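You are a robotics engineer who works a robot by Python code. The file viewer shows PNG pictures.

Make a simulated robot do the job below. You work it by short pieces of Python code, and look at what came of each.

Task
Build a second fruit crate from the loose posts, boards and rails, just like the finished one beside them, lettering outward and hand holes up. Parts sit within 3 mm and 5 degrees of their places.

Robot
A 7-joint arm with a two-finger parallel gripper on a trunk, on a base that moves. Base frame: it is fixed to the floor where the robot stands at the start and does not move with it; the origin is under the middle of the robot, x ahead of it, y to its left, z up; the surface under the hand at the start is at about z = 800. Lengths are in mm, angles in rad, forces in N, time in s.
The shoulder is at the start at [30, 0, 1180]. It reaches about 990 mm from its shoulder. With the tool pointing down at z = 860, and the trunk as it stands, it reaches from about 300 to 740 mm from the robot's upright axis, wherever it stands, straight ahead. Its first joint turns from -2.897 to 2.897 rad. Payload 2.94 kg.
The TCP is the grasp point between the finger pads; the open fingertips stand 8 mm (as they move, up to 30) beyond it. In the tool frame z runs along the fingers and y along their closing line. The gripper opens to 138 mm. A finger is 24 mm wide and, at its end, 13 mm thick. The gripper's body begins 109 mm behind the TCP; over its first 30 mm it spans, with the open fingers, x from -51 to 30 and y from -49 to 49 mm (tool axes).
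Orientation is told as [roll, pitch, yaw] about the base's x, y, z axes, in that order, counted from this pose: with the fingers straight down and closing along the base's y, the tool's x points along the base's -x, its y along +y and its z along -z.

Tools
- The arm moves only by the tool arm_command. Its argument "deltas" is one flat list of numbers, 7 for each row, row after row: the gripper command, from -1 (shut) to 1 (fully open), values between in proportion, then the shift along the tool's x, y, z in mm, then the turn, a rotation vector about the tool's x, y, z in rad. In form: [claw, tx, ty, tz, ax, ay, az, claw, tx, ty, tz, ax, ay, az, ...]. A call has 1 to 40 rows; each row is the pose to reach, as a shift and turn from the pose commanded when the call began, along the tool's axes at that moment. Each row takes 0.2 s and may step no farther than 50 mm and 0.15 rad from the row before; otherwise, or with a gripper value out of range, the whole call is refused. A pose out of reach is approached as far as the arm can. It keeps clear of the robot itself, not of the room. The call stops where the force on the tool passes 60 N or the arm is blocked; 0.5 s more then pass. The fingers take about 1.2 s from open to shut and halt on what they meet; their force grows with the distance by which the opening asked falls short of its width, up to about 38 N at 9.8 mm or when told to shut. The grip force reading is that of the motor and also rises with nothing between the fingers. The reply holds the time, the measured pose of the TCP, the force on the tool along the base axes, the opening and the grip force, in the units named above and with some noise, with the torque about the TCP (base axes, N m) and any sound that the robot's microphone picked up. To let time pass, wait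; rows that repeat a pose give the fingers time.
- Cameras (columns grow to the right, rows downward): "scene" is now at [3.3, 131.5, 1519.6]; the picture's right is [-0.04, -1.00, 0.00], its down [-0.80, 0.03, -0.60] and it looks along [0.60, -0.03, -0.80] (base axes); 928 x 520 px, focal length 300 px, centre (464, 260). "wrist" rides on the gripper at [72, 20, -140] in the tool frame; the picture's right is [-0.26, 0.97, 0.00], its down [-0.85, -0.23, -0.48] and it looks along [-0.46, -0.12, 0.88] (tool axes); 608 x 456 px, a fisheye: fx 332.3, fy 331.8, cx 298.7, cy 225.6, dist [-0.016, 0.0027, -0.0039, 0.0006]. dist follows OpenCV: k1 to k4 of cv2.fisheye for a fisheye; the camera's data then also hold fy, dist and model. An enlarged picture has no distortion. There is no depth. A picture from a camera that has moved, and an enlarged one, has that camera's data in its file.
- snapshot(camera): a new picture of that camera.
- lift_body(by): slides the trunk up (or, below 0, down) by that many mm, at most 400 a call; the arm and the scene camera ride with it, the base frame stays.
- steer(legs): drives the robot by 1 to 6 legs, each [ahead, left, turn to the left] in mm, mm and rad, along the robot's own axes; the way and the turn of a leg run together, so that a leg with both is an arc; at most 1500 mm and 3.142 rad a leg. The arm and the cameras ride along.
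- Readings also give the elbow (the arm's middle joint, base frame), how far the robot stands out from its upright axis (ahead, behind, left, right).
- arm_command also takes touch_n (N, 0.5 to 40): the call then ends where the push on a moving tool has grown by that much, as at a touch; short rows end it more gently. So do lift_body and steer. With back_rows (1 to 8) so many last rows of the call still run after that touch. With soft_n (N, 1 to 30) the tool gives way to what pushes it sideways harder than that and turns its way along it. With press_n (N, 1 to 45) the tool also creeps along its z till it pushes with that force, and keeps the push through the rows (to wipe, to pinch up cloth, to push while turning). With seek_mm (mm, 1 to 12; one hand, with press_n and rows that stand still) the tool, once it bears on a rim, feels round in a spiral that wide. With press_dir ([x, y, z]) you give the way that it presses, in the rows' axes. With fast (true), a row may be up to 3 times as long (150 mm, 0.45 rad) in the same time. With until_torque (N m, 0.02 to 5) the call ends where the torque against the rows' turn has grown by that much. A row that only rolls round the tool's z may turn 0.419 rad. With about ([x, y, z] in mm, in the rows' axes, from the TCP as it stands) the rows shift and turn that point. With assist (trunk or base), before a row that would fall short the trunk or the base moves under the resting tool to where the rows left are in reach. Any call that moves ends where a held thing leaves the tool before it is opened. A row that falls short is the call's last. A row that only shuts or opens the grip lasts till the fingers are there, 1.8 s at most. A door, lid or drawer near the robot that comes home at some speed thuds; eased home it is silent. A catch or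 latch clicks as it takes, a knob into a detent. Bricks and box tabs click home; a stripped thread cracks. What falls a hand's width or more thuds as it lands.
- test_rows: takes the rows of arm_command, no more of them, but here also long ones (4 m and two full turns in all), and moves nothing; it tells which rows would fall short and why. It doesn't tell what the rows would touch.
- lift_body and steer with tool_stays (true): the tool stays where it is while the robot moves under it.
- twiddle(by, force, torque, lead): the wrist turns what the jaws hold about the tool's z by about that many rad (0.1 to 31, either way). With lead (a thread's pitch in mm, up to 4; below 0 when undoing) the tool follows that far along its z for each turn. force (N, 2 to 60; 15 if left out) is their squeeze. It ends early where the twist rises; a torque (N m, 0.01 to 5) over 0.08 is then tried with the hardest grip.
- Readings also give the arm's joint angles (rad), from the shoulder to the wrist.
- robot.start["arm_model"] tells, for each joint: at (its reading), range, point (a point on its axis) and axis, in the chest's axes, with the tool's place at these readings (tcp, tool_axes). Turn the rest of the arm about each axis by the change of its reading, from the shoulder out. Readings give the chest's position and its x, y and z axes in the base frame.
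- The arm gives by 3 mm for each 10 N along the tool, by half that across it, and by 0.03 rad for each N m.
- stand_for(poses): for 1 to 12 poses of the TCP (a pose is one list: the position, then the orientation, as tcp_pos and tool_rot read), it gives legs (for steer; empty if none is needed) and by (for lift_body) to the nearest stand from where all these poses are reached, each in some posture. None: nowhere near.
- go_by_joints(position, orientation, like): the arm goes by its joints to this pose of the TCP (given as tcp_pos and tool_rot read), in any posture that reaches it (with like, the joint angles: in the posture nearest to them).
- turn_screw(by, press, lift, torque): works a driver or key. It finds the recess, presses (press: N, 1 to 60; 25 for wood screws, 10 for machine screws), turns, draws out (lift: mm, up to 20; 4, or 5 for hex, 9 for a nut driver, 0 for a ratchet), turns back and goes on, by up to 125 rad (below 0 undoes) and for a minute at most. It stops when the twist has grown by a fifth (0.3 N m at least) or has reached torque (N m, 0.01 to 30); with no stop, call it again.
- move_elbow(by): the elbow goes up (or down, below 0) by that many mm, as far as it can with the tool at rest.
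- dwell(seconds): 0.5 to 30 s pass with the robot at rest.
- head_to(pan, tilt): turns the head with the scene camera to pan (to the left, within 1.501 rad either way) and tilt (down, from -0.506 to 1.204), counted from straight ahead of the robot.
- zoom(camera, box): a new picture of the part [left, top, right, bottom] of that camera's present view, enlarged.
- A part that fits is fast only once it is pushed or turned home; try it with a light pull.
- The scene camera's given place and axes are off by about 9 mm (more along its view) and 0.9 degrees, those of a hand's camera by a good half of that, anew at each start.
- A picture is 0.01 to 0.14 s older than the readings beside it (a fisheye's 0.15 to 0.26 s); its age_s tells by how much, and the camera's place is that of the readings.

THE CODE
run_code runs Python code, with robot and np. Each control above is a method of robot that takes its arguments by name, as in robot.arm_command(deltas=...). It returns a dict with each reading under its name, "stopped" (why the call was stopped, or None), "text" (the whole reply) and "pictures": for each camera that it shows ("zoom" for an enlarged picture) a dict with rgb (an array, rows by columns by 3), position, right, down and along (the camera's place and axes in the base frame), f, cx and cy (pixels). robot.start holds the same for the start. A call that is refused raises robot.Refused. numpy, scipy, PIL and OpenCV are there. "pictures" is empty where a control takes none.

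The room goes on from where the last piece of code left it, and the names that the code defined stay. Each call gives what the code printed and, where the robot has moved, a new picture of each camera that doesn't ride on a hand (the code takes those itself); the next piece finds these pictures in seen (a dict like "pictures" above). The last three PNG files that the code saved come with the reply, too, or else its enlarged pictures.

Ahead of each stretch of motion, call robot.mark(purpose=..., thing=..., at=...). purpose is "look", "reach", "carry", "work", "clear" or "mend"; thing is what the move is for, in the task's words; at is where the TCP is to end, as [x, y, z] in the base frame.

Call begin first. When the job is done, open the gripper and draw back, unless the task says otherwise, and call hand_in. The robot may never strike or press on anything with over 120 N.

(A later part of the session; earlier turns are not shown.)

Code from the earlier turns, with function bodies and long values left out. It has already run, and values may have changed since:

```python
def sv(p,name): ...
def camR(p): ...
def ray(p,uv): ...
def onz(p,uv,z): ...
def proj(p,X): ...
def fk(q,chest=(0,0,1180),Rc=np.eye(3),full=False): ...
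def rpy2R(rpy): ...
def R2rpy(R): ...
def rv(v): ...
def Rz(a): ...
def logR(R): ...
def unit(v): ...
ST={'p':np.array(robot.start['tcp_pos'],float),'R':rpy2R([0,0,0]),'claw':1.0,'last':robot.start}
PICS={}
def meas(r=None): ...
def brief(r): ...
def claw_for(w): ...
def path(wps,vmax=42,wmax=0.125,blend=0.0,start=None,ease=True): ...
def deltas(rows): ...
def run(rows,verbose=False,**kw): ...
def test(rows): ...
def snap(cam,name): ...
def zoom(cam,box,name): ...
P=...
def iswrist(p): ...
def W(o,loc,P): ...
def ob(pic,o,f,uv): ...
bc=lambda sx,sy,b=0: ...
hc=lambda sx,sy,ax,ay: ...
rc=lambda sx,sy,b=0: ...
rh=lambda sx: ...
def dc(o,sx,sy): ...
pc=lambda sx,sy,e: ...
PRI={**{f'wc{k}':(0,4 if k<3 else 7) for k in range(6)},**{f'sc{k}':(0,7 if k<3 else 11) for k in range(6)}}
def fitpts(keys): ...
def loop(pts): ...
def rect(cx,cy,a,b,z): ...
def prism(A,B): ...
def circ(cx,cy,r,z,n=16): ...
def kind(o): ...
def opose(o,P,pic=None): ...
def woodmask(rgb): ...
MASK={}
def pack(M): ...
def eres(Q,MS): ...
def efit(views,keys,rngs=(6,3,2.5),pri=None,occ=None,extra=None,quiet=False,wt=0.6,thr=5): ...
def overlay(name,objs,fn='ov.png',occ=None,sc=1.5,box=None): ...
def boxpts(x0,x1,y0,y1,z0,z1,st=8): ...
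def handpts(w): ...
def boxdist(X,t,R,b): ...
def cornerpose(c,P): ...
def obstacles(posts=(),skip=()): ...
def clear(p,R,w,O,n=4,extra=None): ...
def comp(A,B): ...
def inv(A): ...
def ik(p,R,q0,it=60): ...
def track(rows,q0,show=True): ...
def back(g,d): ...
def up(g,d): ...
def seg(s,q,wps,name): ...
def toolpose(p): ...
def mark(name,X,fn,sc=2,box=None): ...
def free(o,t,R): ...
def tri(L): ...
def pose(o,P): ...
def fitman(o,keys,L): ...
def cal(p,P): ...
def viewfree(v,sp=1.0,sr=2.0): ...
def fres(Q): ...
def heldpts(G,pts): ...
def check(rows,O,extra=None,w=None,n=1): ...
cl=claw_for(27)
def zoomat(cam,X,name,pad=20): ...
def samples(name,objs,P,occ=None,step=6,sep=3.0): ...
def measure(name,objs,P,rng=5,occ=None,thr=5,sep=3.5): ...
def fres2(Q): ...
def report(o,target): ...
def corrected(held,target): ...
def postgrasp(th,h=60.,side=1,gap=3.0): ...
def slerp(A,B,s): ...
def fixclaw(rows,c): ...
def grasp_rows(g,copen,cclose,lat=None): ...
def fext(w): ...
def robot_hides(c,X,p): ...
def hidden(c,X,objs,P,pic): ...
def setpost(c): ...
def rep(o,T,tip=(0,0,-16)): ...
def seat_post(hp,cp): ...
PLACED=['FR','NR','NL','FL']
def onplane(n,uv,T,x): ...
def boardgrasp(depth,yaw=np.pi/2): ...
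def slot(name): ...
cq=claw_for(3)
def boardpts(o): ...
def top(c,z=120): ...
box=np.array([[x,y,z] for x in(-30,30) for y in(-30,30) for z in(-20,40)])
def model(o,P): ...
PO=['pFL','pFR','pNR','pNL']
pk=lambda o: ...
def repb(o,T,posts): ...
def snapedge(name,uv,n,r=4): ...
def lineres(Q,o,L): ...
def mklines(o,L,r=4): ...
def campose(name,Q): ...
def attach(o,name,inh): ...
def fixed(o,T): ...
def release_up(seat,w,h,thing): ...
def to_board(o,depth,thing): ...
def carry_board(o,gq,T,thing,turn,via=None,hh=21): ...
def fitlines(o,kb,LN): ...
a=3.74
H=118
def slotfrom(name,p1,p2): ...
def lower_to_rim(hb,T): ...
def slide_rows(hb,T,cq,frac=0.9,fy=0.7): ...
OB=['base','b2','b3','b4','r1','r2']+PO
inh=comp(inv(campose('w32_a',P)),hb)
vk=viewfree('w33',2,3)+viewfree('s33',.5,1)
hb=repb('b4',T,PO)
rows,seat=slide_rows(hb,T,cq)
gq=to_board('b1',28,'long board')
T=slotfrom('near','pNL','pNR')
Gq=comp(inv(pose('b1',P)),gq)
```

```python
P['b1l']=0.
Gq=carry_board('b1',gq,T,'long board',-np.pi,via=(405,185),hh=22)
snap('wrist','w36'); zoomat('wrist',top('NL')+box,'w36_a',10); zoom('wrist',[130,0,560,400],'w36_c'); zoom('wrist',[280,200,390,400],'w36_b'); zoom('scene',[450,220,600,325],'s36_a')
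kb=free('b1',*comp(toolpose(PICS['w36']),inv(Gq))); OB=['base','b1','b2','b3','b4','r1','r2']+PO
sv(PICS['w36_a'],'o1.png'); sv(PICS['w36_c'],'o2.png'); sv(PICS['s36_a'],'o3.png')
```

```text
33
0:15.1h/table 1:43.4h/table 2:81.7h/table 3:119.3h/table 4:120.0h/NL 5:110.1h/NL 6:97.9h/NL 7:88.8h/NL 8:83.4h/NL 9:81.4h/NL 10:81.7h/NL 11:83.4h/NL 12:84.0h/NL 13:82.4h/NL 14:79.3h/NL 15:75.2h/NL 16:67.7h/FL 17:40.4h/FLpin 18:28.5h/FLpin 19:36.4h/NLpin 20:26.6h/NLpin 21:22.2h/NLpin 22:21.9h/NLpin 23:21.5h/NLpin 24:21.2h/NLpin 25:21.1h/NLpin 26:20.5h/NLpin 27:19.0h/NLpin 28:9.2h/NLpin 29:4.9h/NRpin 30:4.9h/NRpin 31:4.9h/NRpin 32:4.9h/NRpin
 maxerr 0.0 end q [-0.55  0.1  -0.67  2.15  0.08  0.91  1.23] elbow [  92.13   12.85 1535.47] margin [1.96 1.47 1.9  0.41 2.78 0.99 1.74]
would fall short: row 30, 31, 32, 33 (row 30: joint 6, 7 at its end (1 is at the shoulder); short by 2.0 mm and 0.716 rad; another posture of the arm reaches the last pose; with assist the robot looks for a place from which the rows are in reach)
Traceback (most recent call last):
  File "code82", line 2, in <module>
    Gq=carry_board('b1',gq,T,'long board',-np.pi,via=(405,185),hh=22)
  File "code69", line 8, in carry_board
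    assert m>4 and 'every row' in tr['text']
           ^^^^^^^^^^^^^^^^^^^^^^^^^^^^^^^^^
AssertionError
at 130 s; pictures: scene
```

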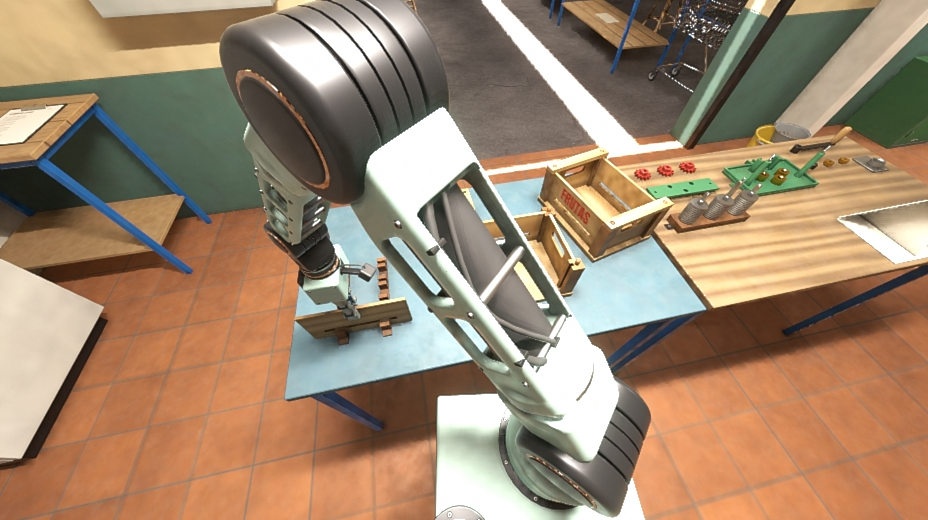

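```python
def deltas(rows):
    d=[]; prev=np.zeros(3)
    for p,R,c in rows:
        w=logR(ST['R'].T@R); n=np.linalg.norm(w)
        if n>1e-6:
            alt=w/n*(n-2*np.pi)
            if np.linalg.norm(alt-prev)<np.linalg.norm(w-prev): w=alt
        prev=w; d+=[float(c)]+[float(x) for x in ST['R'].T@(p-ST['p'])]+[float(x) for x in w]
    return d
Gq=carry_board('b1',gq,T,'long board',-np.pi,via=(405,185),hh=22)
snap('wrist','w36'); zoomat('wrist',top('NL')+box,'w36_a',10); zoom('wrist',[130,0,560,400],'w36_c'); zoom('wrist',[280,200,390,400],'w36_b'); zoom('scene',[450,220,600,325],'s36_a')
kb=free('b1',*comp(toolpose(PICS['w36']),inv(Gq))); OB=['base','b1','b2','b3','b4','r1','r2']+PO
sv(PICS['w36_a'],'o1.png'); sv(PICS['w36_c'],'o2.png'); sv(PICS['s36_a'],'o3.png')
```

```text
33
0:15.1h/table 1:43.4h/table 2:81.7h/table 3:119.3h/table 4:120.0h/NL 5:110.1h/NL 6:97.9h/NL 7:88.8h/NL 8:83.4h/NL 9:81.4h/NL 10:81.7h/NL 11:83.4h/NL 12:84.0h/NL 13:82.4h/NL 14:79.3h/NL 15:75.2h/NL 16:67.7h/FL 17:40.4h/FLpin 18:28.5h/FLpin 19:36.4h/NLpin 20:26.6h/NLpin 21:22.2h/NLpin 22:21.9h/NLpin 23:21.5h/NLpin 24:21.2h/NLpin 25:21.1h/NLpin 26:20.5h/NLpin 27:19.0h/NLpin 28:9.2h/NLpin 29:4.9h/NRpin 30:4.9h/NRpin 31:4.9h/NRpin 32:4.9h/NRpin
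 maxerr 0.0 end q [-0.55  0.1  -0.67  2.15  0.08  0.91  1.23] elbow [  92.13   12.85 1535.47] margin [1.96 1.47 1.9  0.41 2.78 0.99 1.74]
every row is in reach
t 136.3 p [ 386.7  -34.1 1074.6] rot [0.0, -0.006, -1.4] F [0.2, 0.5, -1.4] T [0.0, 0.03, 0.03] w 7.6 ff 14.7 q [-0.529, 0.096, -0.653, 2.162, 0.068, 0.902, 1.237] elb [93.4, 10.9, 1536.0] stopped None
  err [ 0.57  0.45 -1.83] [-5.91 -1.01  2.39] mrad
at 136 s; pictures: scene, o1.png, o2.png, o3.png
```

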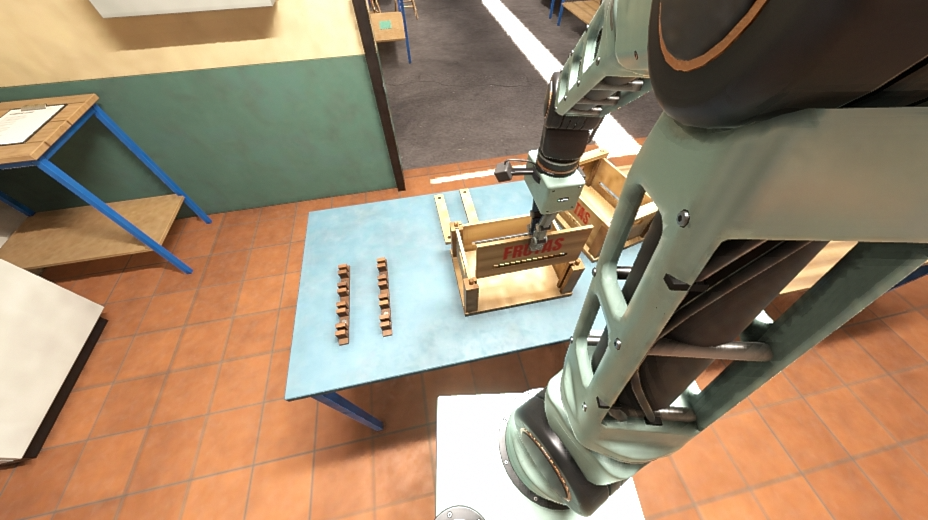

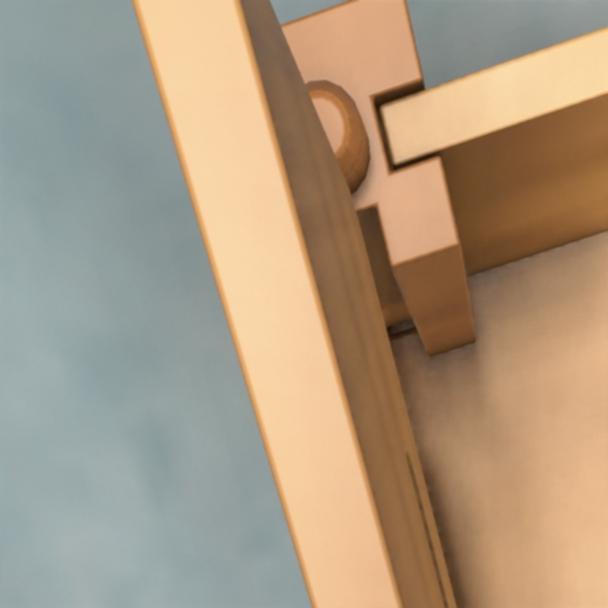

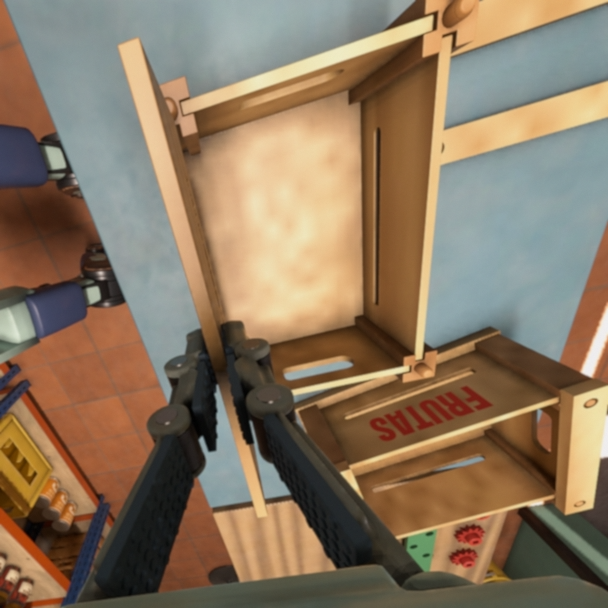

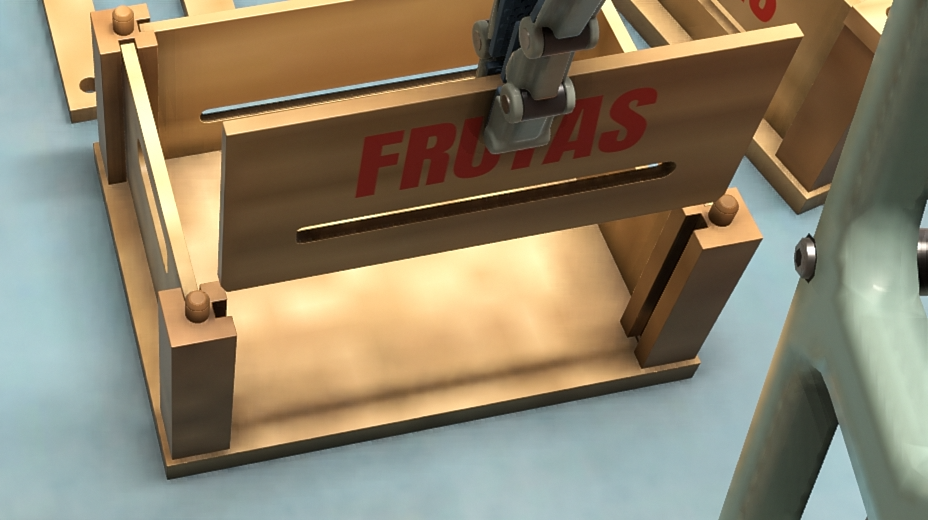

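```python
vk=viewfree('w36',2,3)+viewfree('s36',1,1.5)
PICS['s36_a']['auto']=False; MASK['s36_a']=[[(468,0),(615,0),(575,125),(545,155),(480,160)],[(900,0),(928,0),(928,520),(715,520),(790,240)]]
V0={'w36_a':['base','pNL'],'w36_c':['pFR','pFL','pNL','b2','r2'],'s36_a':['base','pFL','pNL','pNR']}
for o in('b2','b3','b4'):
    t,R=opose(o,P); free(o,t,R)
    for k,s in enumerate([0.6,0.8,0.3,2,6,4]): PRI[f'{o}f{k}']=(0,s)
kbs=lambda o:[f'{o}f{k}' for k in(0,1,2,4,5)]
allp=pk('pFL')+pk('pFR')+pk('pNL')+pk('pNR')
efit(V0,vk+allp+kbs('b2'),rngs=(8,4,2.5),occ=OB,thr=3)
b=124
LN=mklines('b1',[('w36_a',(a,-b,0),(a,b,0),[(138,20),(223,300),(309,595)]),('w36_a',(-a,-b,0),(-a,b,0),[(246,20),(320,300),(395,595)]),
 ('w36_a',(-a,-b,0),(-a,-b,-H),[(278,25),(298,72)]),('w36_a',(-a,-b,-H),(-a,b,-H),[(370,260),(382,305),(430,505),(452,595)]),
 ('w36_c',(a,-b,0),(-a,-b,0),[(128,42)]),('w36_c',(a,b,0),(-a,b,0),[(262,516)]),('w36_c',(a,-b,0),(a,b,0),[(241,465),(253,505)]),
 ('s36_a',(-a,-b,0),(-a,b,0),[(260,116),(420,88),(700,39),(780,26)]),('s36_a',(a,-b,-H),(a,b,-H),[(260,285),(450,250),(670,211)]),('s36_a',(-a,-b,0),(-a,-b,-H),[(220,170),(218,260)]),('s36_a',(a,b,0),(a,b,-H),[(784,75),(735,178)])],r=3)
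fitlines('b1',kb,LN)
efit(V0,kb+vk+allp+kbs('b2'),rngs=(3,2.5),occ=OB,thr=3,extra=lambda Q:lineres(Q,'b1',LN)*1.0)
print(lineres(P,'b1',LN)); T=slotfrom('near','pNL','pNR'); hb=repb('b1',T,PO)
overlay('w36_a',OB,'o1.png',sc=1.2);overlay('s36_a',OB,'o3.png',sc=1.5)
```

```text
w36v0=0.72±0.44 w36v1=-0.24±0.45 w36v2=0.65±0.35 w36v3=1.30±0.97 w36v4=-0.61±1.21 w36v5=1.27±0.89 s36v0=-0.34±0.65 s36v1=0.01±0.67 s36v2=0.32±0.55 s36v3=-0.21±0.83 s36v4=-0.02±0.81 s36v5=0.47±0.66 pFLf0=-0.16±0.20 pFLf1=-0.08±0.16 pFLf5=-1.99±6.82 pFRf0=0.09±0.24 pFRf1=-0.06±0.23 pFRf5=-3.72±11.37 pNLf0=-0.00±0.14 pNLf1=-0.11±0.16 pNLf5=2.43±3.66 pNRf0=0.08±0.17 pNRf1=-0.06±0.20 pNRf5=-1.93±7.09 b2f0=-0.45±0.32 b2f1=0.00±0.80 b2f2=-0.07±0.29 b2f4=-0.29±5.97 b2f5=-1.20±1.95
w36_a/base:5,0.44 w36_a/pNL:135,0.58 w36_c/b2:98,0.08 w36_c/pFL:65,0.49 w36_c/pFR:52,0.61 w36_c/pNL:29,0.38 w36_c/r2:83,0.07 s36_a/base:96,0.04 s36_a/pFL:100,0.18 s36_a/pNL:109,0.13 s36_a/pNR:136,0.22
[-0.75  0.08  0.84 -2.81 -4.33  0.17] [-1.27 -1.92 -1.31  0.04  0.29  4.06  0.56  0.59 -0.09  0.03 -0.01 -0.03  0.6  -0.27 -0.53 -0.15 -1.21 -0.98  0.36  0.21 -0.04 -0.43 -0.58  0.27  0.04  0.7
  0.56]
b1f0=-0.94±0.26 b1f1=0.11±0.35 b1f2=0.63±0.38 b1f3=-2.38±3.03 b1f4=-5.74±1.44 b1f5=-0.45±1.31 w36v0=1.32±0.41 w36v1=-0.03±0.44 w36v2=0.18±0.34 w36v3=0.90±0.98 w36v4=-2.08±1.17 w36v5=0.15±0.83 s36v0=-0.25±0.64 s36v1=0.36±0.66 s36v2=0.21±0.53 s36v3=0.24±0.82 s36v4=-0.11±0.79 s36v5=0.64±0.64 pFLf0=-0.21±0.20 pFLf1=-0.06±0.16 pFLf5=-1.58±6.85 pFRf0=0.08±0.24 pFRf1=-0.08±0.23 pFRf5=-3.75±11.37 pNLf0=-0.01±0.14 pNLf1=-0.07±0.16 pNLf5=2.42±3.59 pNRf0=0.04±0.17 pNRf1=-0.07±0.20 pNRf5=-1.82±7.06 b2f0=-0.27±0.32 b2f1=0.00±0.80 b2f2=-0.04±0.29 b2f4=-0.29±5.97 b2f5=-1.09±1.95
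w36_a/base:5,0.48 w36_a/pNL:138,0.63 w36_c/b2:98,0.08 w36_c/pFL:67,0.52 w36_c/pFR:55,0.65 w36_c/pNL:28,0.42 w36_c/r2:83,0.07 s36_a/base:96,0.06 s36_a/pFL:100,0.18 s36_a/pNL:107,0.14 s36_a/pNR:136,0.22
[-0.85 -1.66 -1.26 -0.03  0.05  3.62  0.4   0.48  0.05  0.13 -0.03 -0.13  0.17  0.49 -0.74 -0.38 -0.87 -0.67  0.61  0.45 -0.03 -0.45 -0.64  0.15  0.08  0.4
  0.53]
b1 offset in target frame [  0.03   0.87 142.  ] rot mrad [ 1.57 -7.85  1.04] | base axes [  0.11  -0.86 142.  ]
 corner 1 vs slot [ 0.83  1.05 24.2 ]  post off [-0.    0.19  2.  ]
 corner -1 vs slot [ 1.09  1.05 23.81]  post off [ 0.   -0.19  2.  ]
at 136 s; pictures: o1.png, o3.png
```

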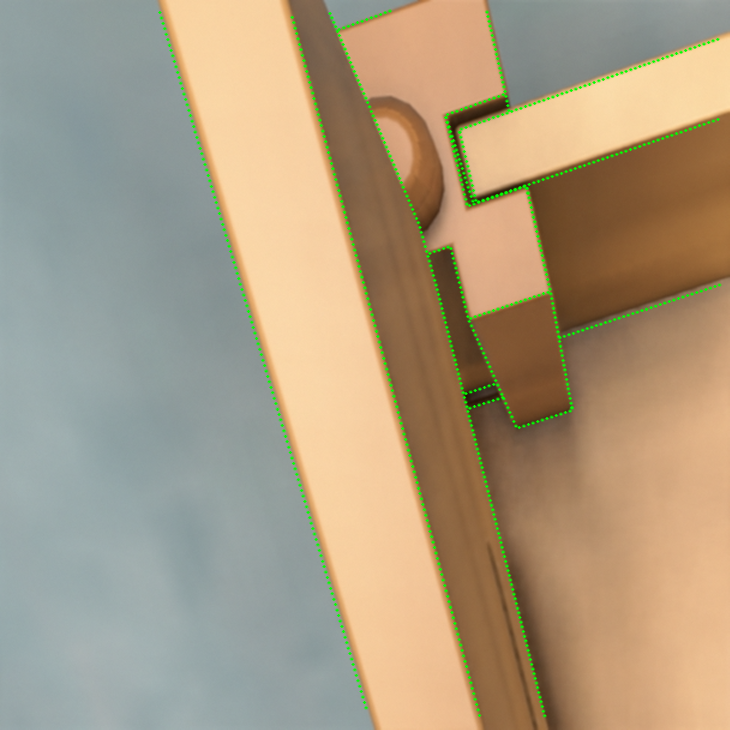

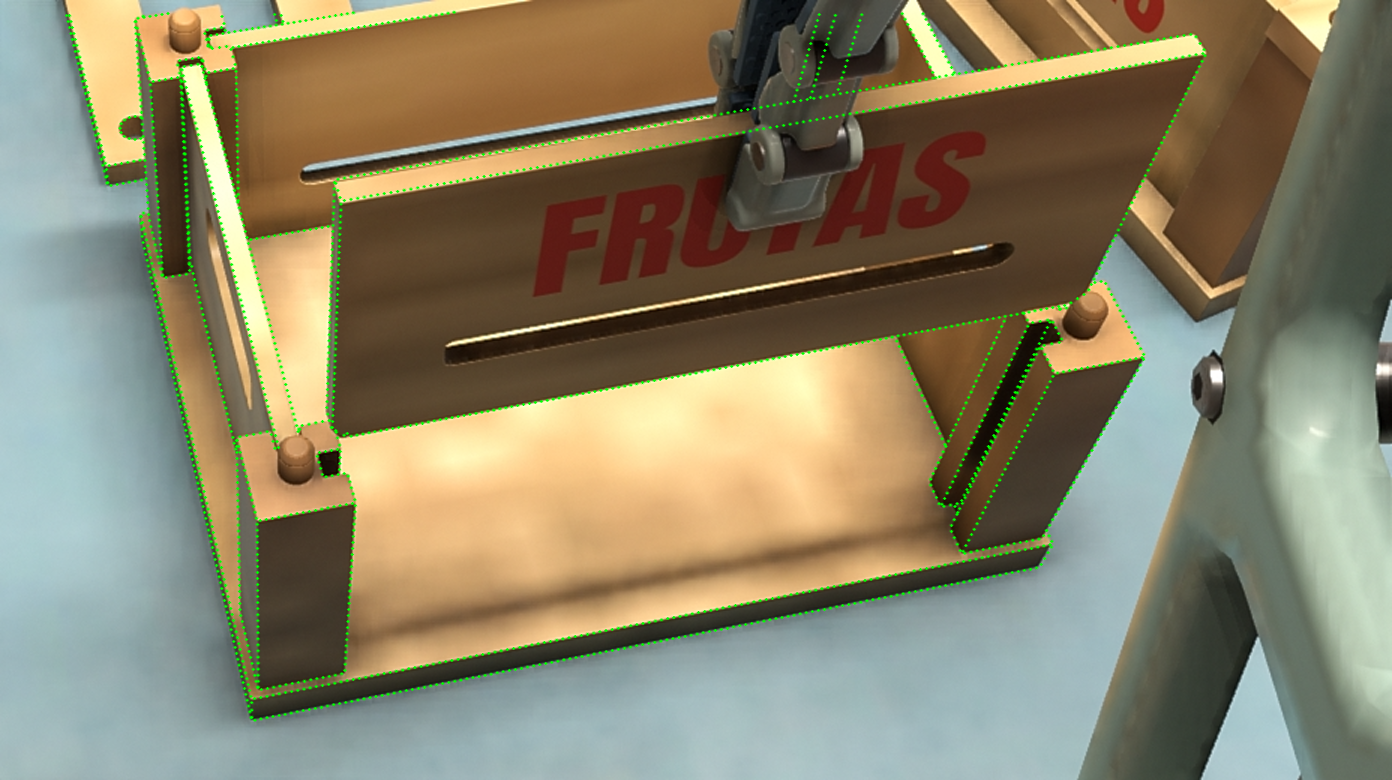

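```python
inh=comp(inv(campose('w36_a',P)),hb)
Rh=slerp(hb[1],T[1],0.6); T2=(T[0]+[0,0,-118]+Rh@[0,0,118],Rh)
lower_to_rim(hb,T2)
zoomat('wrist',top('NL')+box,'w37_a',10); zoom('wrist',[130,0,560,400],'w37_c'); zoom('scene',[450,220,600,325],'s37_a')
PICS['s37_a']['auto']=False; MASK['s37_a']=[[(460,0),(615,0),(575,150),(545,185),(470,190)],[(880,0),(928,0),(928,520),(700,520),(780,240)]]
vk=viewfree('w37',2,3)+viewfree('s37',.5,1); attach('b1','w37_a',inh)
efit({'w37_a':['base','pNL'],'w37_c':['pFR','pFL','pNL','b2','r2'],'s37_a':['base','pFL','pNL','pNR','b1']},vk,rngs=(8,4,2.5),occ=OB,thr=3)
hb=repb('b1',T,PO); print(toolpose(PICS['w37_a'])[0]-ST['p'])
overlay('w37_a',OB,'o1.png',sc=1.2); overlay('s37_a',OB,'o2.png',sc=1.5)
```

```text
t 138.0 p [ 387.   -32.8 1057.2] rot [0.001, 0.002, -1.4] F [1.1, -0.5, -0.6] T [-0.02, 0.05, -0.02] w 7.6 ff 15.3 q [-0.515, 0.131, -0.646, 2.187, 0.11, 0.853, 1.199] elb [105.5, 17.2, 1533.6] stopped None
  err [ 0.62  0.75 -1.23] [0.42 3.83 3.01] mrad
w37v0=0.09±0.19 w37v1=1.49±0.21 w37v2=-0.63±0.13 w37v3=0.28±0.71 w37v4=-1.56±0.64 w37v5=0.54±0.47 s37v0=-0.13±0.35 s37v1=-0.04±0.38 s37v2=0.18±0.29 s37v3=-0.25±0.49 s37v4=-0.32±0.45 s37v5=0.67±0.45
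w37_a/base:4,1.11 w37_a/pNL:133,0.60 w37_c/b2:142,0.14 w37_c/pFL:70,0.53 w37_c/pFR:58,0.94 w37_c/pNL:26,0.45 w37_c/r2:74,0.09 s37_a/b1:299,0.19 s37_a/base:96,0.13 s37_a/pFL:99,0.19 s37_a/pNL:99,0.14 s37_a/pNR:117,0.21
b1 offset in target frame [  0.03  -1.66 124.2 ] rot mrad [-4.79 -4.47  2.3 ] | base axes [ -0.3    1.63 124.2 ]
 corner 1 vs slot [ 0.27 -2.23  5.61]  post off [-0.    0.19  2.  ]
 corner -1 vs slot [ 0.84 -2.23  6.8 ]  post off [ 0.   -0.19  2.  ]
[-0.14  1.75 -1.91]
at 138 s; pictures: scene, s37_a.png, o1.png, o2.png
```

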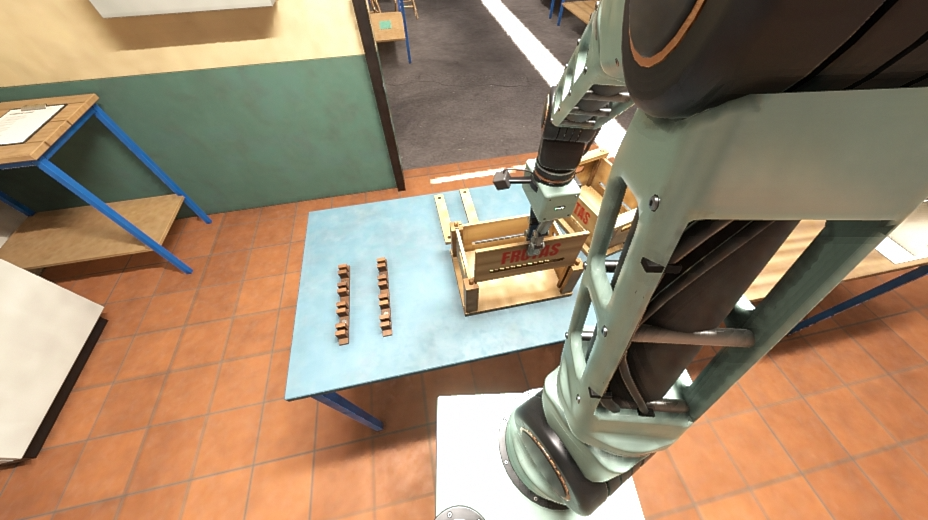

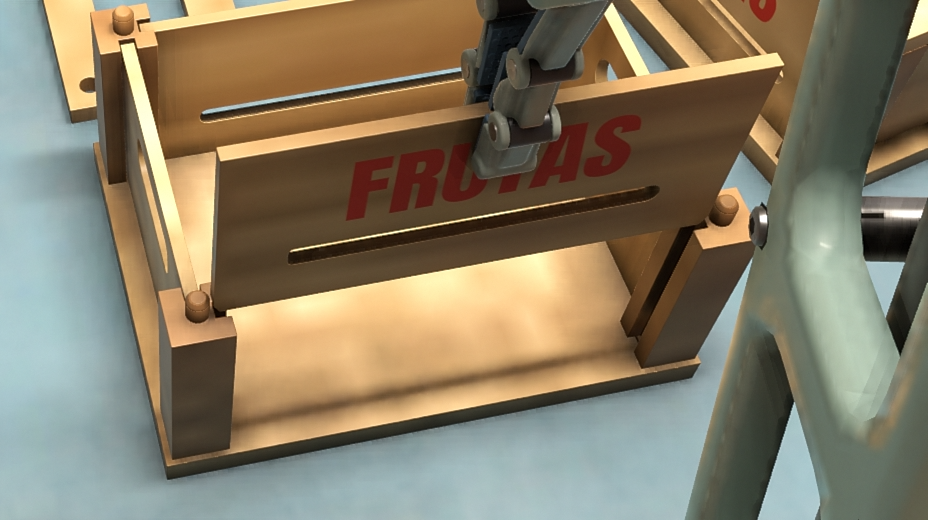

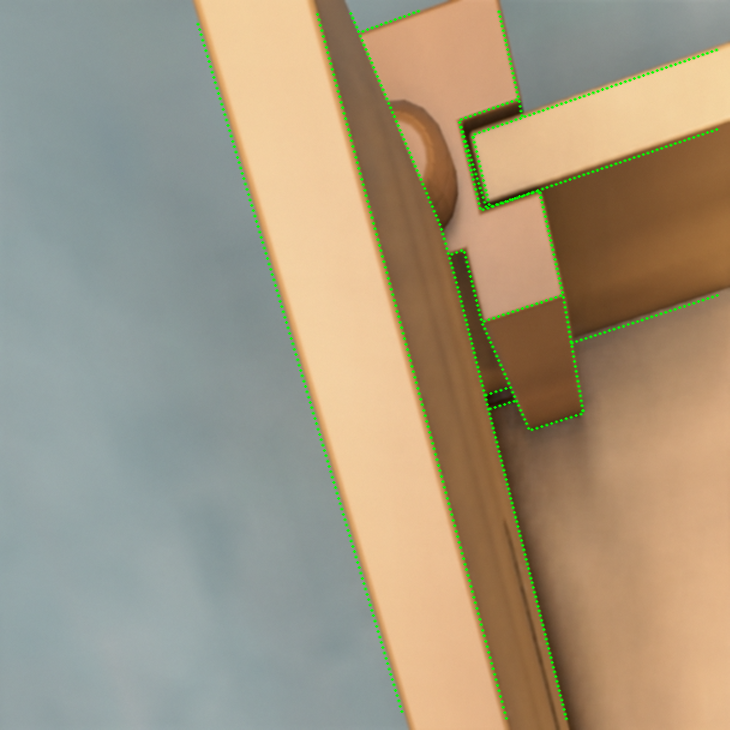

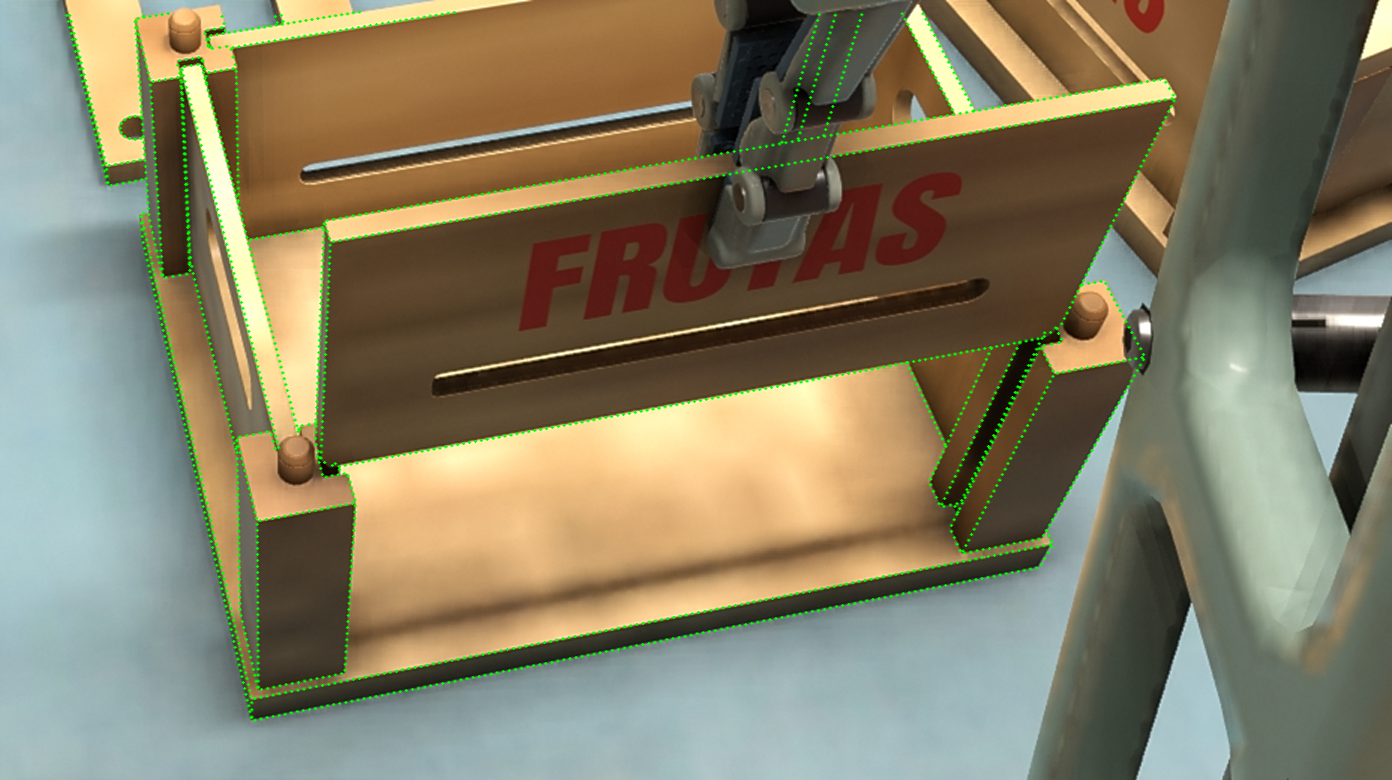

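```python
rows,seat=slide_rows(hb,T,cq,frac=0.95)
robot.mark(purpose='carry',thing='long board',at=[float(x) for x in seat[0]])
r=run(rows,touch_n=7); print(seat[0])
zoom('scene',[440,195,600,325],'s38_a'); zoomat('wrist',top('NL')+box,'w38_a',10);
```

```text
t 145.1 p [387.  -34.7 933.5] rot [0.001, 0.0, -1.4] F [-1.0, -0.1, 0.9] T [0.1, -0.01, 0.01] w 7.6 ff 15.4 q [-0.356, 0.436, -0.51, 2.279, 0.436, 0.515, 0.902] elb [204.6, 49.2, 1491.9] stopped None
  err [0.04 0.62 0.27] [-1.55  3.5   4.62] mrad
[386.96 -35.32 934.23]
at 145 s; pictures: scene, s38_a.png, w38_a.png
```

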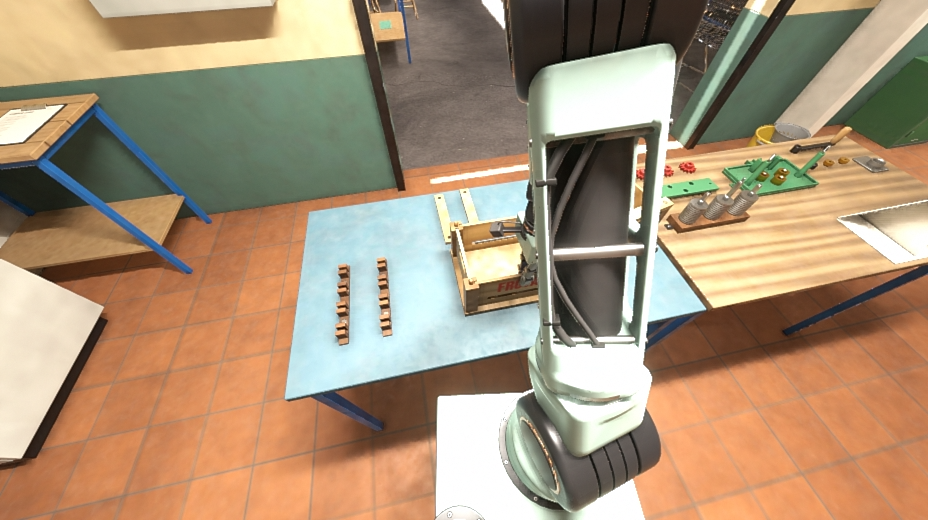

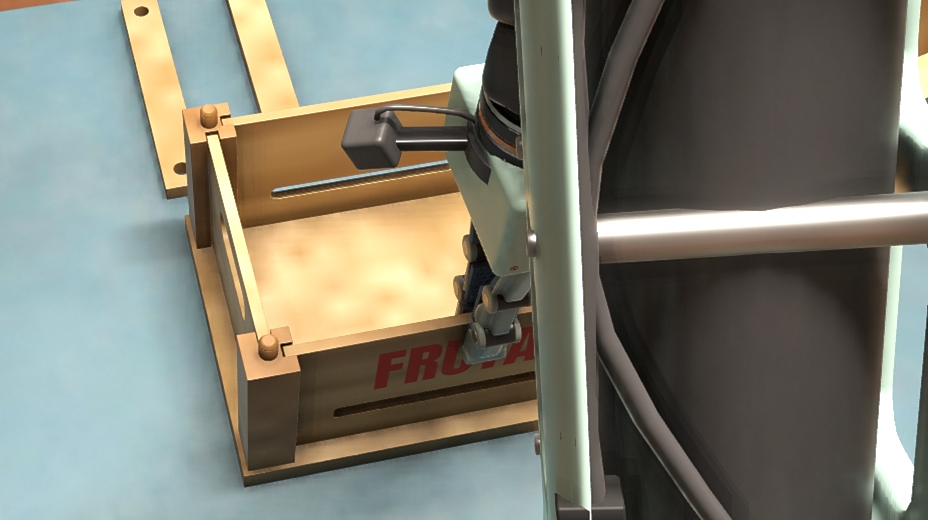

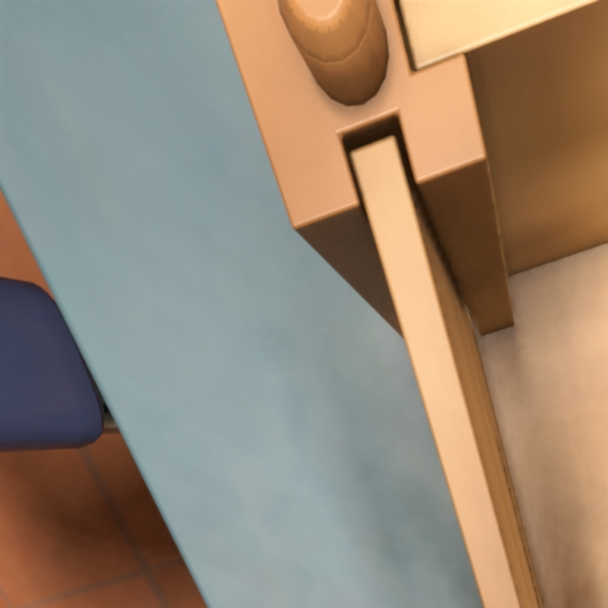

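```python
fixed('b1',T)
def railgrasp(th,gap=3.5,dx=0.):
    R=rpy2R([0,-th,0]); upz=28.3*np.cos(th)+12*np.sin(th)+gap-14
    return np.array([dx-(upz+7)*np.tan(th),0,upz]),R
P['RT']=13.7
def railseat(name):
    p1,p2={'right':('pNR','pFR'),'left':('pNL','pFL')}[name]; A,B=[opose(p,P)[0]+opose(p,P)[1]@[0,0,120] for p in(p1,p2)]
    return (A+B)/2+[0,0,P['RT']],Rz(np.arctan2(*(B-A)[1::-1]))
for o,nm in(('r2','right'),('r1','left')):
    for th in(3,5,7,9):
        G=railgrasp(np.radians(th)); g=comp(pose(o,P),G); q,e=ik(*g,[-0.2,1.3,0,0.8,0,1.2,0])
        print(o,th,g[0],'q4 %.2f e %.1f'%(q[3],e),clear(*g,56,obstacles(PLACED,skip=[o]),3))
```

```text
r2 3 [729.    79.15 831.87] q4 0.64 e 0.0 [(3.8, 'fing', 'table'), (28.8, 'fing', 'r1'), (46.7, 'cam', 'FL')]
r2 5 [728.1   79.   832.22] q4 0.76 e 0.0 [(3.7, 'fing', 'table'), (28.8, 'fing', 'r1'), (41.5, 'cam', 'FL')]
r2 7 [727.16  78.84 832.54] q4 0.85 e 0.0 [(3.7, 'fing', 'table'), (28.7, 'fing', 'r1'), (36.7, 'cam', 'FL')]
r2 9 [726.2   78.68 832.81] q4 0.94 e 0.0 [(3.7, 'fing', 'table'), (28.5, 'fing', 'r1'), (31.9, 'cam', 'FL')]
r1 3 [703.57 168.66 831.87] q4 0.74 e 0.0 [(3.8, 'fing', 'table'), (28.7, 'fing', 'r2'), (34.6, 'cam', 'FL')]
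r1 5 [702.66 168.49 832.22] q4 0.84 e 0.0 [(3.7, 'fing', 'table'), (28.6, 'fing', 'r2'), (28.9, 'cam', 'FL')]
r1 7 [701.73 168.32 832.54] q4 0.93 e 0.0 [(3.7, 'fing', 'table'), (23.6, 'cam', 'FL'), (28.5, 'fing', 'r2')]
r1 9 [700.78 168.14 832.81] q4 1.00 e 0.0 [(3.7, 'fing', 'table'), (18.6, 'cam', 'FL'), (26.7, 'cam', 'FLpin')]
at 145 s; pictures: none, as the robot has not moved
```

```python
cr=claw_for(58); GR=railgrasp(np.radians(5))
def to_rail(o):
    g=comp(pose(o,P),GR); pre=up(g,55); p0=ST['p']
    rows=path([(np.r_[p0[:2]*0.8+g[0][:2]*0.2,1012],slerp(ST['R'],g[1],0.2),cr),(np.r_[g[0][:2]-[35,6],1005],slerp(ST['R'],g[1],0.97),cr),(*up(pre,45),cr),(*pre,cr)],blend=1.3,wmax=0.14)
    rows=fixclaw(rows,cr); rows+=[rows[-1]]*3
    m=check(rows,obstacles(PLACED)); track(rows,ST['last']['joint angles']); tr=test(rows); assert m>15 and 'every row' in tr['text']
    robot.mark(purpose='reach',thing='rail',at=[float(x) for x in g[0]]); run(rows)
release_up(seat,38,45,'long board')
to_rail('r2')
snap('wrist','w39'); zoom('wrist',[130,0,500,340],'w39_a')
old=[P['r2'+k] for k in 'xya']
vk=viewfree('w39',2,3)
efit({'w39_a':['r1','r2']},vk,rngs=(10,5,2.5),occ=OB,thr=3)
c=PICS['w39_a']; Dl=comp(campose('w39_a',P),inv(campose('w39_a',{**P,**{k:0 for k in vk}}))); rp=comp(inv(Dl),pose('r2',P)); print('rail as the hand sees it',rp[0],pose('r2',P)[0],logR(rp[1]@pose('r2',P)[1].T)*1000, toolpose(c)[0]-ST['p'])
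overlay('w39_a',OB,'o1.png',sc=1.2)
```

```text
t 146.3 p [386.5 -36.8 978.8] rot [0.002, 0.003, -1.409] F [0.6, 0.4, 0.3] T [0.0, -0.02, 0.02] w 37.6 ff 0.1 q [-0.442, 0.325, -0.606, 2.26, 0.314, 0.635, 1.014] elb [166.2, 42.9, 1511.9] stopped None
  err [-0.46 -1.48 -0.43] [ 1.59  3.01 -4.38] mrad
0:25.6f/b1 1:30.3f/b1 2:45.5f/b1 3:65.2f/b1 4:51.8f/b2 5:47.6f/b2 6:46.1f/b2 7:44.0f/b2 8:46.2f/b2 9:65.8f/b2 10:94.3f/b2 11:114.9f/FL 12:125.1f/r2 13:87.1f/r2 14:57.1f/r2 15:47.1f/r2 16:47.1f/r2 17:47.1f/r2 18:47.1f/r2
 maxerr 0.0 end q [-0.17  1.21 -0.16  0.8   0.17  1.05 -0.13] elbow [ 373.26   53.45 1273.61] margin [2.41 0.84 1.97 0.33 2.56 0.9  2.  ]
every row is in reach
t 150.2 p [728.5  79.9 885.6] rot [-0.003, -0.088, 0.165] F [-0.2, 0.2, 0.2] T [0.01, 0.03, 0.01] w 58.1 ff 0.2 q [-0.164, 1.21, -0.131, 0.812, 0.145, 1.042, -0.112] elb [377.8, 51.4, 1277.1] stopped None
  err [ 0.4   0.9  -1.62] [-2.82 -1.22 -4.59] mrad
w39v0=0.24±0.52 w39v1=-0.26±0.44 w39v2=-0.41±0.25 w39v3=1.02±1.90 w39v4=0.62±2.09 w39v5=-1.17±1.64
w39_a/r1:191,0.14 w39_a/r2:185,0.15
rail as the hand sees it [730.93  78.98 813.37] [730.32  79.38 813.48] [ 0.03 -1.   -1.34] [-0.16  0.16 -0.65]
at 150 s; pictures: scene, w39.png, w39_a.png, o1.png
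```

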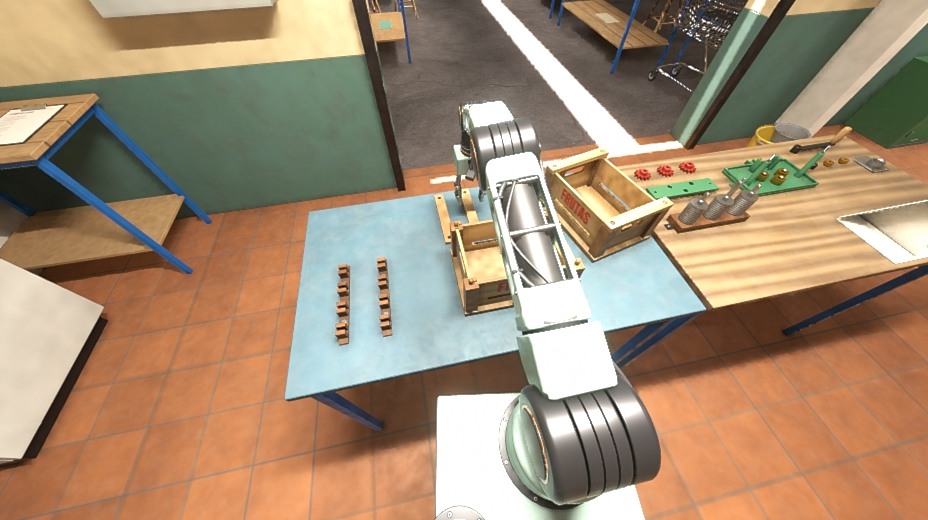

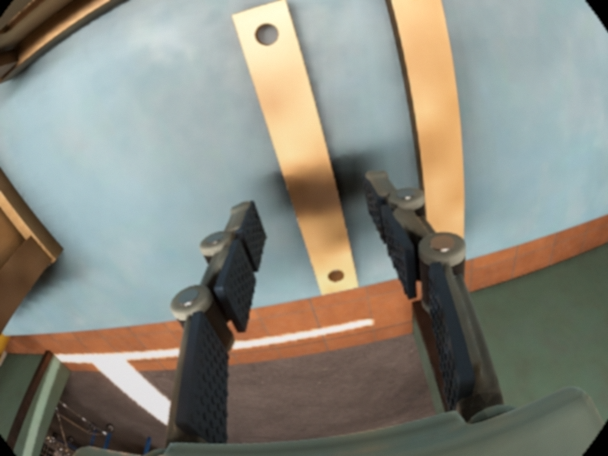

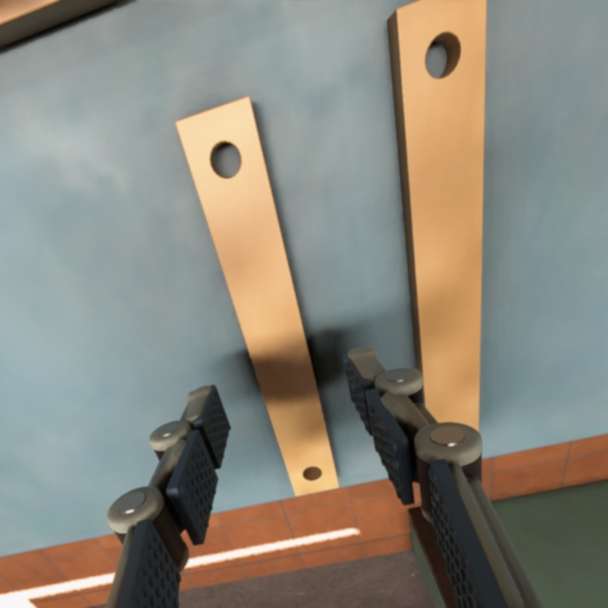

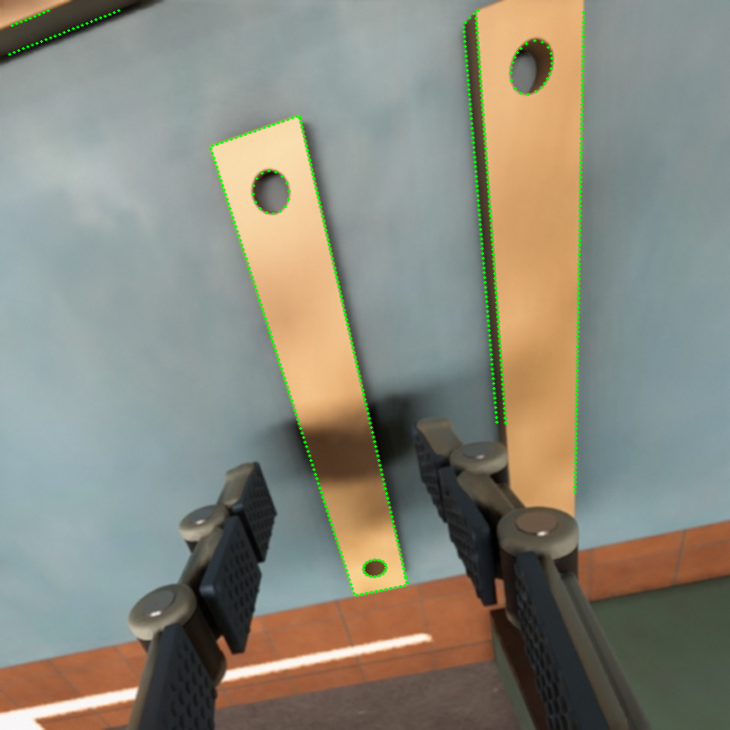

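```python
def grasp_rail(rp):
    g=comp(rp,GR); rows=path([(*g,cr)],vmax=22); rows+=[rows[-1],(*g,cl)]
    robot.mark(purpose='reach',thing='rail',at=[float(x) for x in g[0]]); run(rows); return g
g=grasp_rail((np.r_[rp[0][:2],813.6],pose('r2',P)[1])); snap('wrist','w40')
RAILPTS=boxpts(-111,111,-16,16,-14,0,6)
def rail_rows(o,g,T,hh=15+9):
    pl=comp(T,GR); hov=up(pl,hh); zc=hov[0][2]+18
    rows=path([(g[0]+[-2,0,60],g[1],cl),(np.r_[g[0][:2]-[12,5],zc-4],g[1],cl),(np.r_[hov[0][:2]+unit(g[0][:2]-hov[0][:2])*16,zc],pl[1],cl),(*hov,cl)],blend=1.1,vmax=40); rows+=[rows[-1]]*3
    m=check(rows,obstacles(PLACED,skip=[o]),heldpts(GR,RAILPTS)); track(rows,ST['last']['joint angles']); tr=test(rows); return rows,pl
T=railseat('right'); rows,pl=rail_rows('r2',g,T)
```

```text
t 152.4 p [727.9  79.9 830.7] rot [-0.002, -0.085, 0.171] F [0.2, -0.8, 0.0] T [-0.03, 0.04, 0.02] w 31.9 ff 16.0 q [-0.157, 1.307, -0.122, 0.773, 0.145, 0.983, -0.115] elb [381.6, 53.0, 1240.3] stopped None
  err [-0.81  1.3  -1.64] [-2.35  1.9   1.5 ] mrad
0:9.0h/table 1:36.7h/table 2:54.4h/b2 3:50.9h/b2 4:49.6h/b2 5:50.3h/b2 6:40.5h/b2 7:41.0h/b2 8:41.5h/b2 9:42.0h/b2 10:38.2f/FRpin 11:30.5h/FRpin 12:24.1h/FRpin 13:13.5h/FRpin 14:7.7h/FRpin 15:7.7h/FRpin 16:7.7h/FRpin 17:7.7h/FRpin
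 maxerr 0.0 end q [ 0.21  0.48 -0.15  1.86  0.17  0.73 -0.63] elbow [ 220.46  -46.75 1482.69] margin [2.66 0.76 2.41 0.71 2.69 0.84 2.37]
every row is in reach
at 152 s; pictures: scene, w40.png
```

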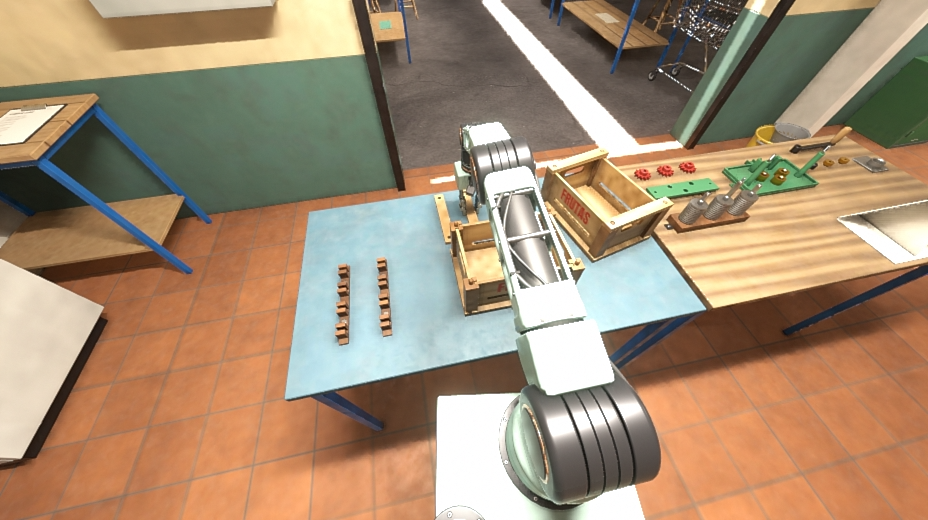

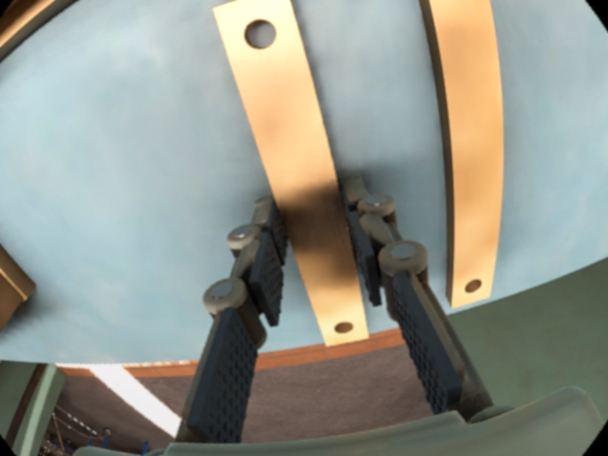

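```python
robot.mark(purpose='carry',thing='rail',at=[float(x) for x in pl[0]]); run(rows)
snap('wrist','w41'); zoom('wrist',[180,0,420,370],'w41_a'); zoom('wrist',[200,0,570,400],'w41_c'); zoomat('wrist',top('NR')+box,'w41_b',10); zoom('scene',[440,190,600,320],'s41_a')
kr=free('r2',*comp(toolpose(PICS['w41']),inv(GR))); vk=viewfree('w41',2,3)+viewfree('s41',1,1.5)
efit({'w41_c':['base','b1','b2','b4','pNL','pFL'],'s41_a':['base','pNL','pFL','b1','b4']},vk,rngs=(8,4,2.5),occ=OB,thr=3)
efit({'w41_a':['r2']},kr,rngs=(10,5,2.5),occ=OB,thr=3)
overlay('w41_c',OB,'o1.png',sc=1.3); overlay('w41_b',OB,'o2.png',sc=1.2); overlay('s41_a',OB,'o3.png',sc=1.2)
```

```text
t 156.1 p [ 497.1 -150.4  992.1] rot [-0.002, -0.085, 0.171] F [-0.2, -0.9, -1.8] T [0.01, 0.01, 0.01] w 31.9 ff 15.7 q [0.192, 0.483, -0.173, 1.869, 0.183, 0.726, -0.646] elb [225.4, -43.8, 1485.9] stopped None
  err [-1.03 -0.02 -1.87] [-2.35  1.9   2.54] mrad
w41v0=0.52±0.67 w41v1=0.81±0.39 w41v2=0.05±0.44 w41v3=3.24±1.29 w41v4=-0.97±1.90 w41v5=-2.84±1.19 s41v0=-0.21±0.67 s41v1=-0.67±0.67 s41v2=-0.14±0.83 s41v3=-0.54±0.86 s41v4=0.00±0.84 s41v5=-0.34±0.86
w41_c/b1:179,0.68 w41_c/b2:94,0.28 w41_c/b4:61,0.45 w41_c/base:59,0.84 w41_c/pFL:97,0.74 w41_c/pNL:36,0.24 s41_a/b1:124,0.24 s41_a/b4:77,0.27 s41_a/base:50,0.32 s41_a/pFL:72,0.30 s41_a/pNL:78,0.23
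r2f0=0.89±0.15 r2f1=0.22±0.11 r2f2=-0.87±0.50 r2f3=9.20±48.02 r2f4=-3.79±4.88 r2f5=0.03±1.37
w41_a/r2:163,0.15
at 156 s; pictures: scene, o1.png, o2.png, o3.png
```

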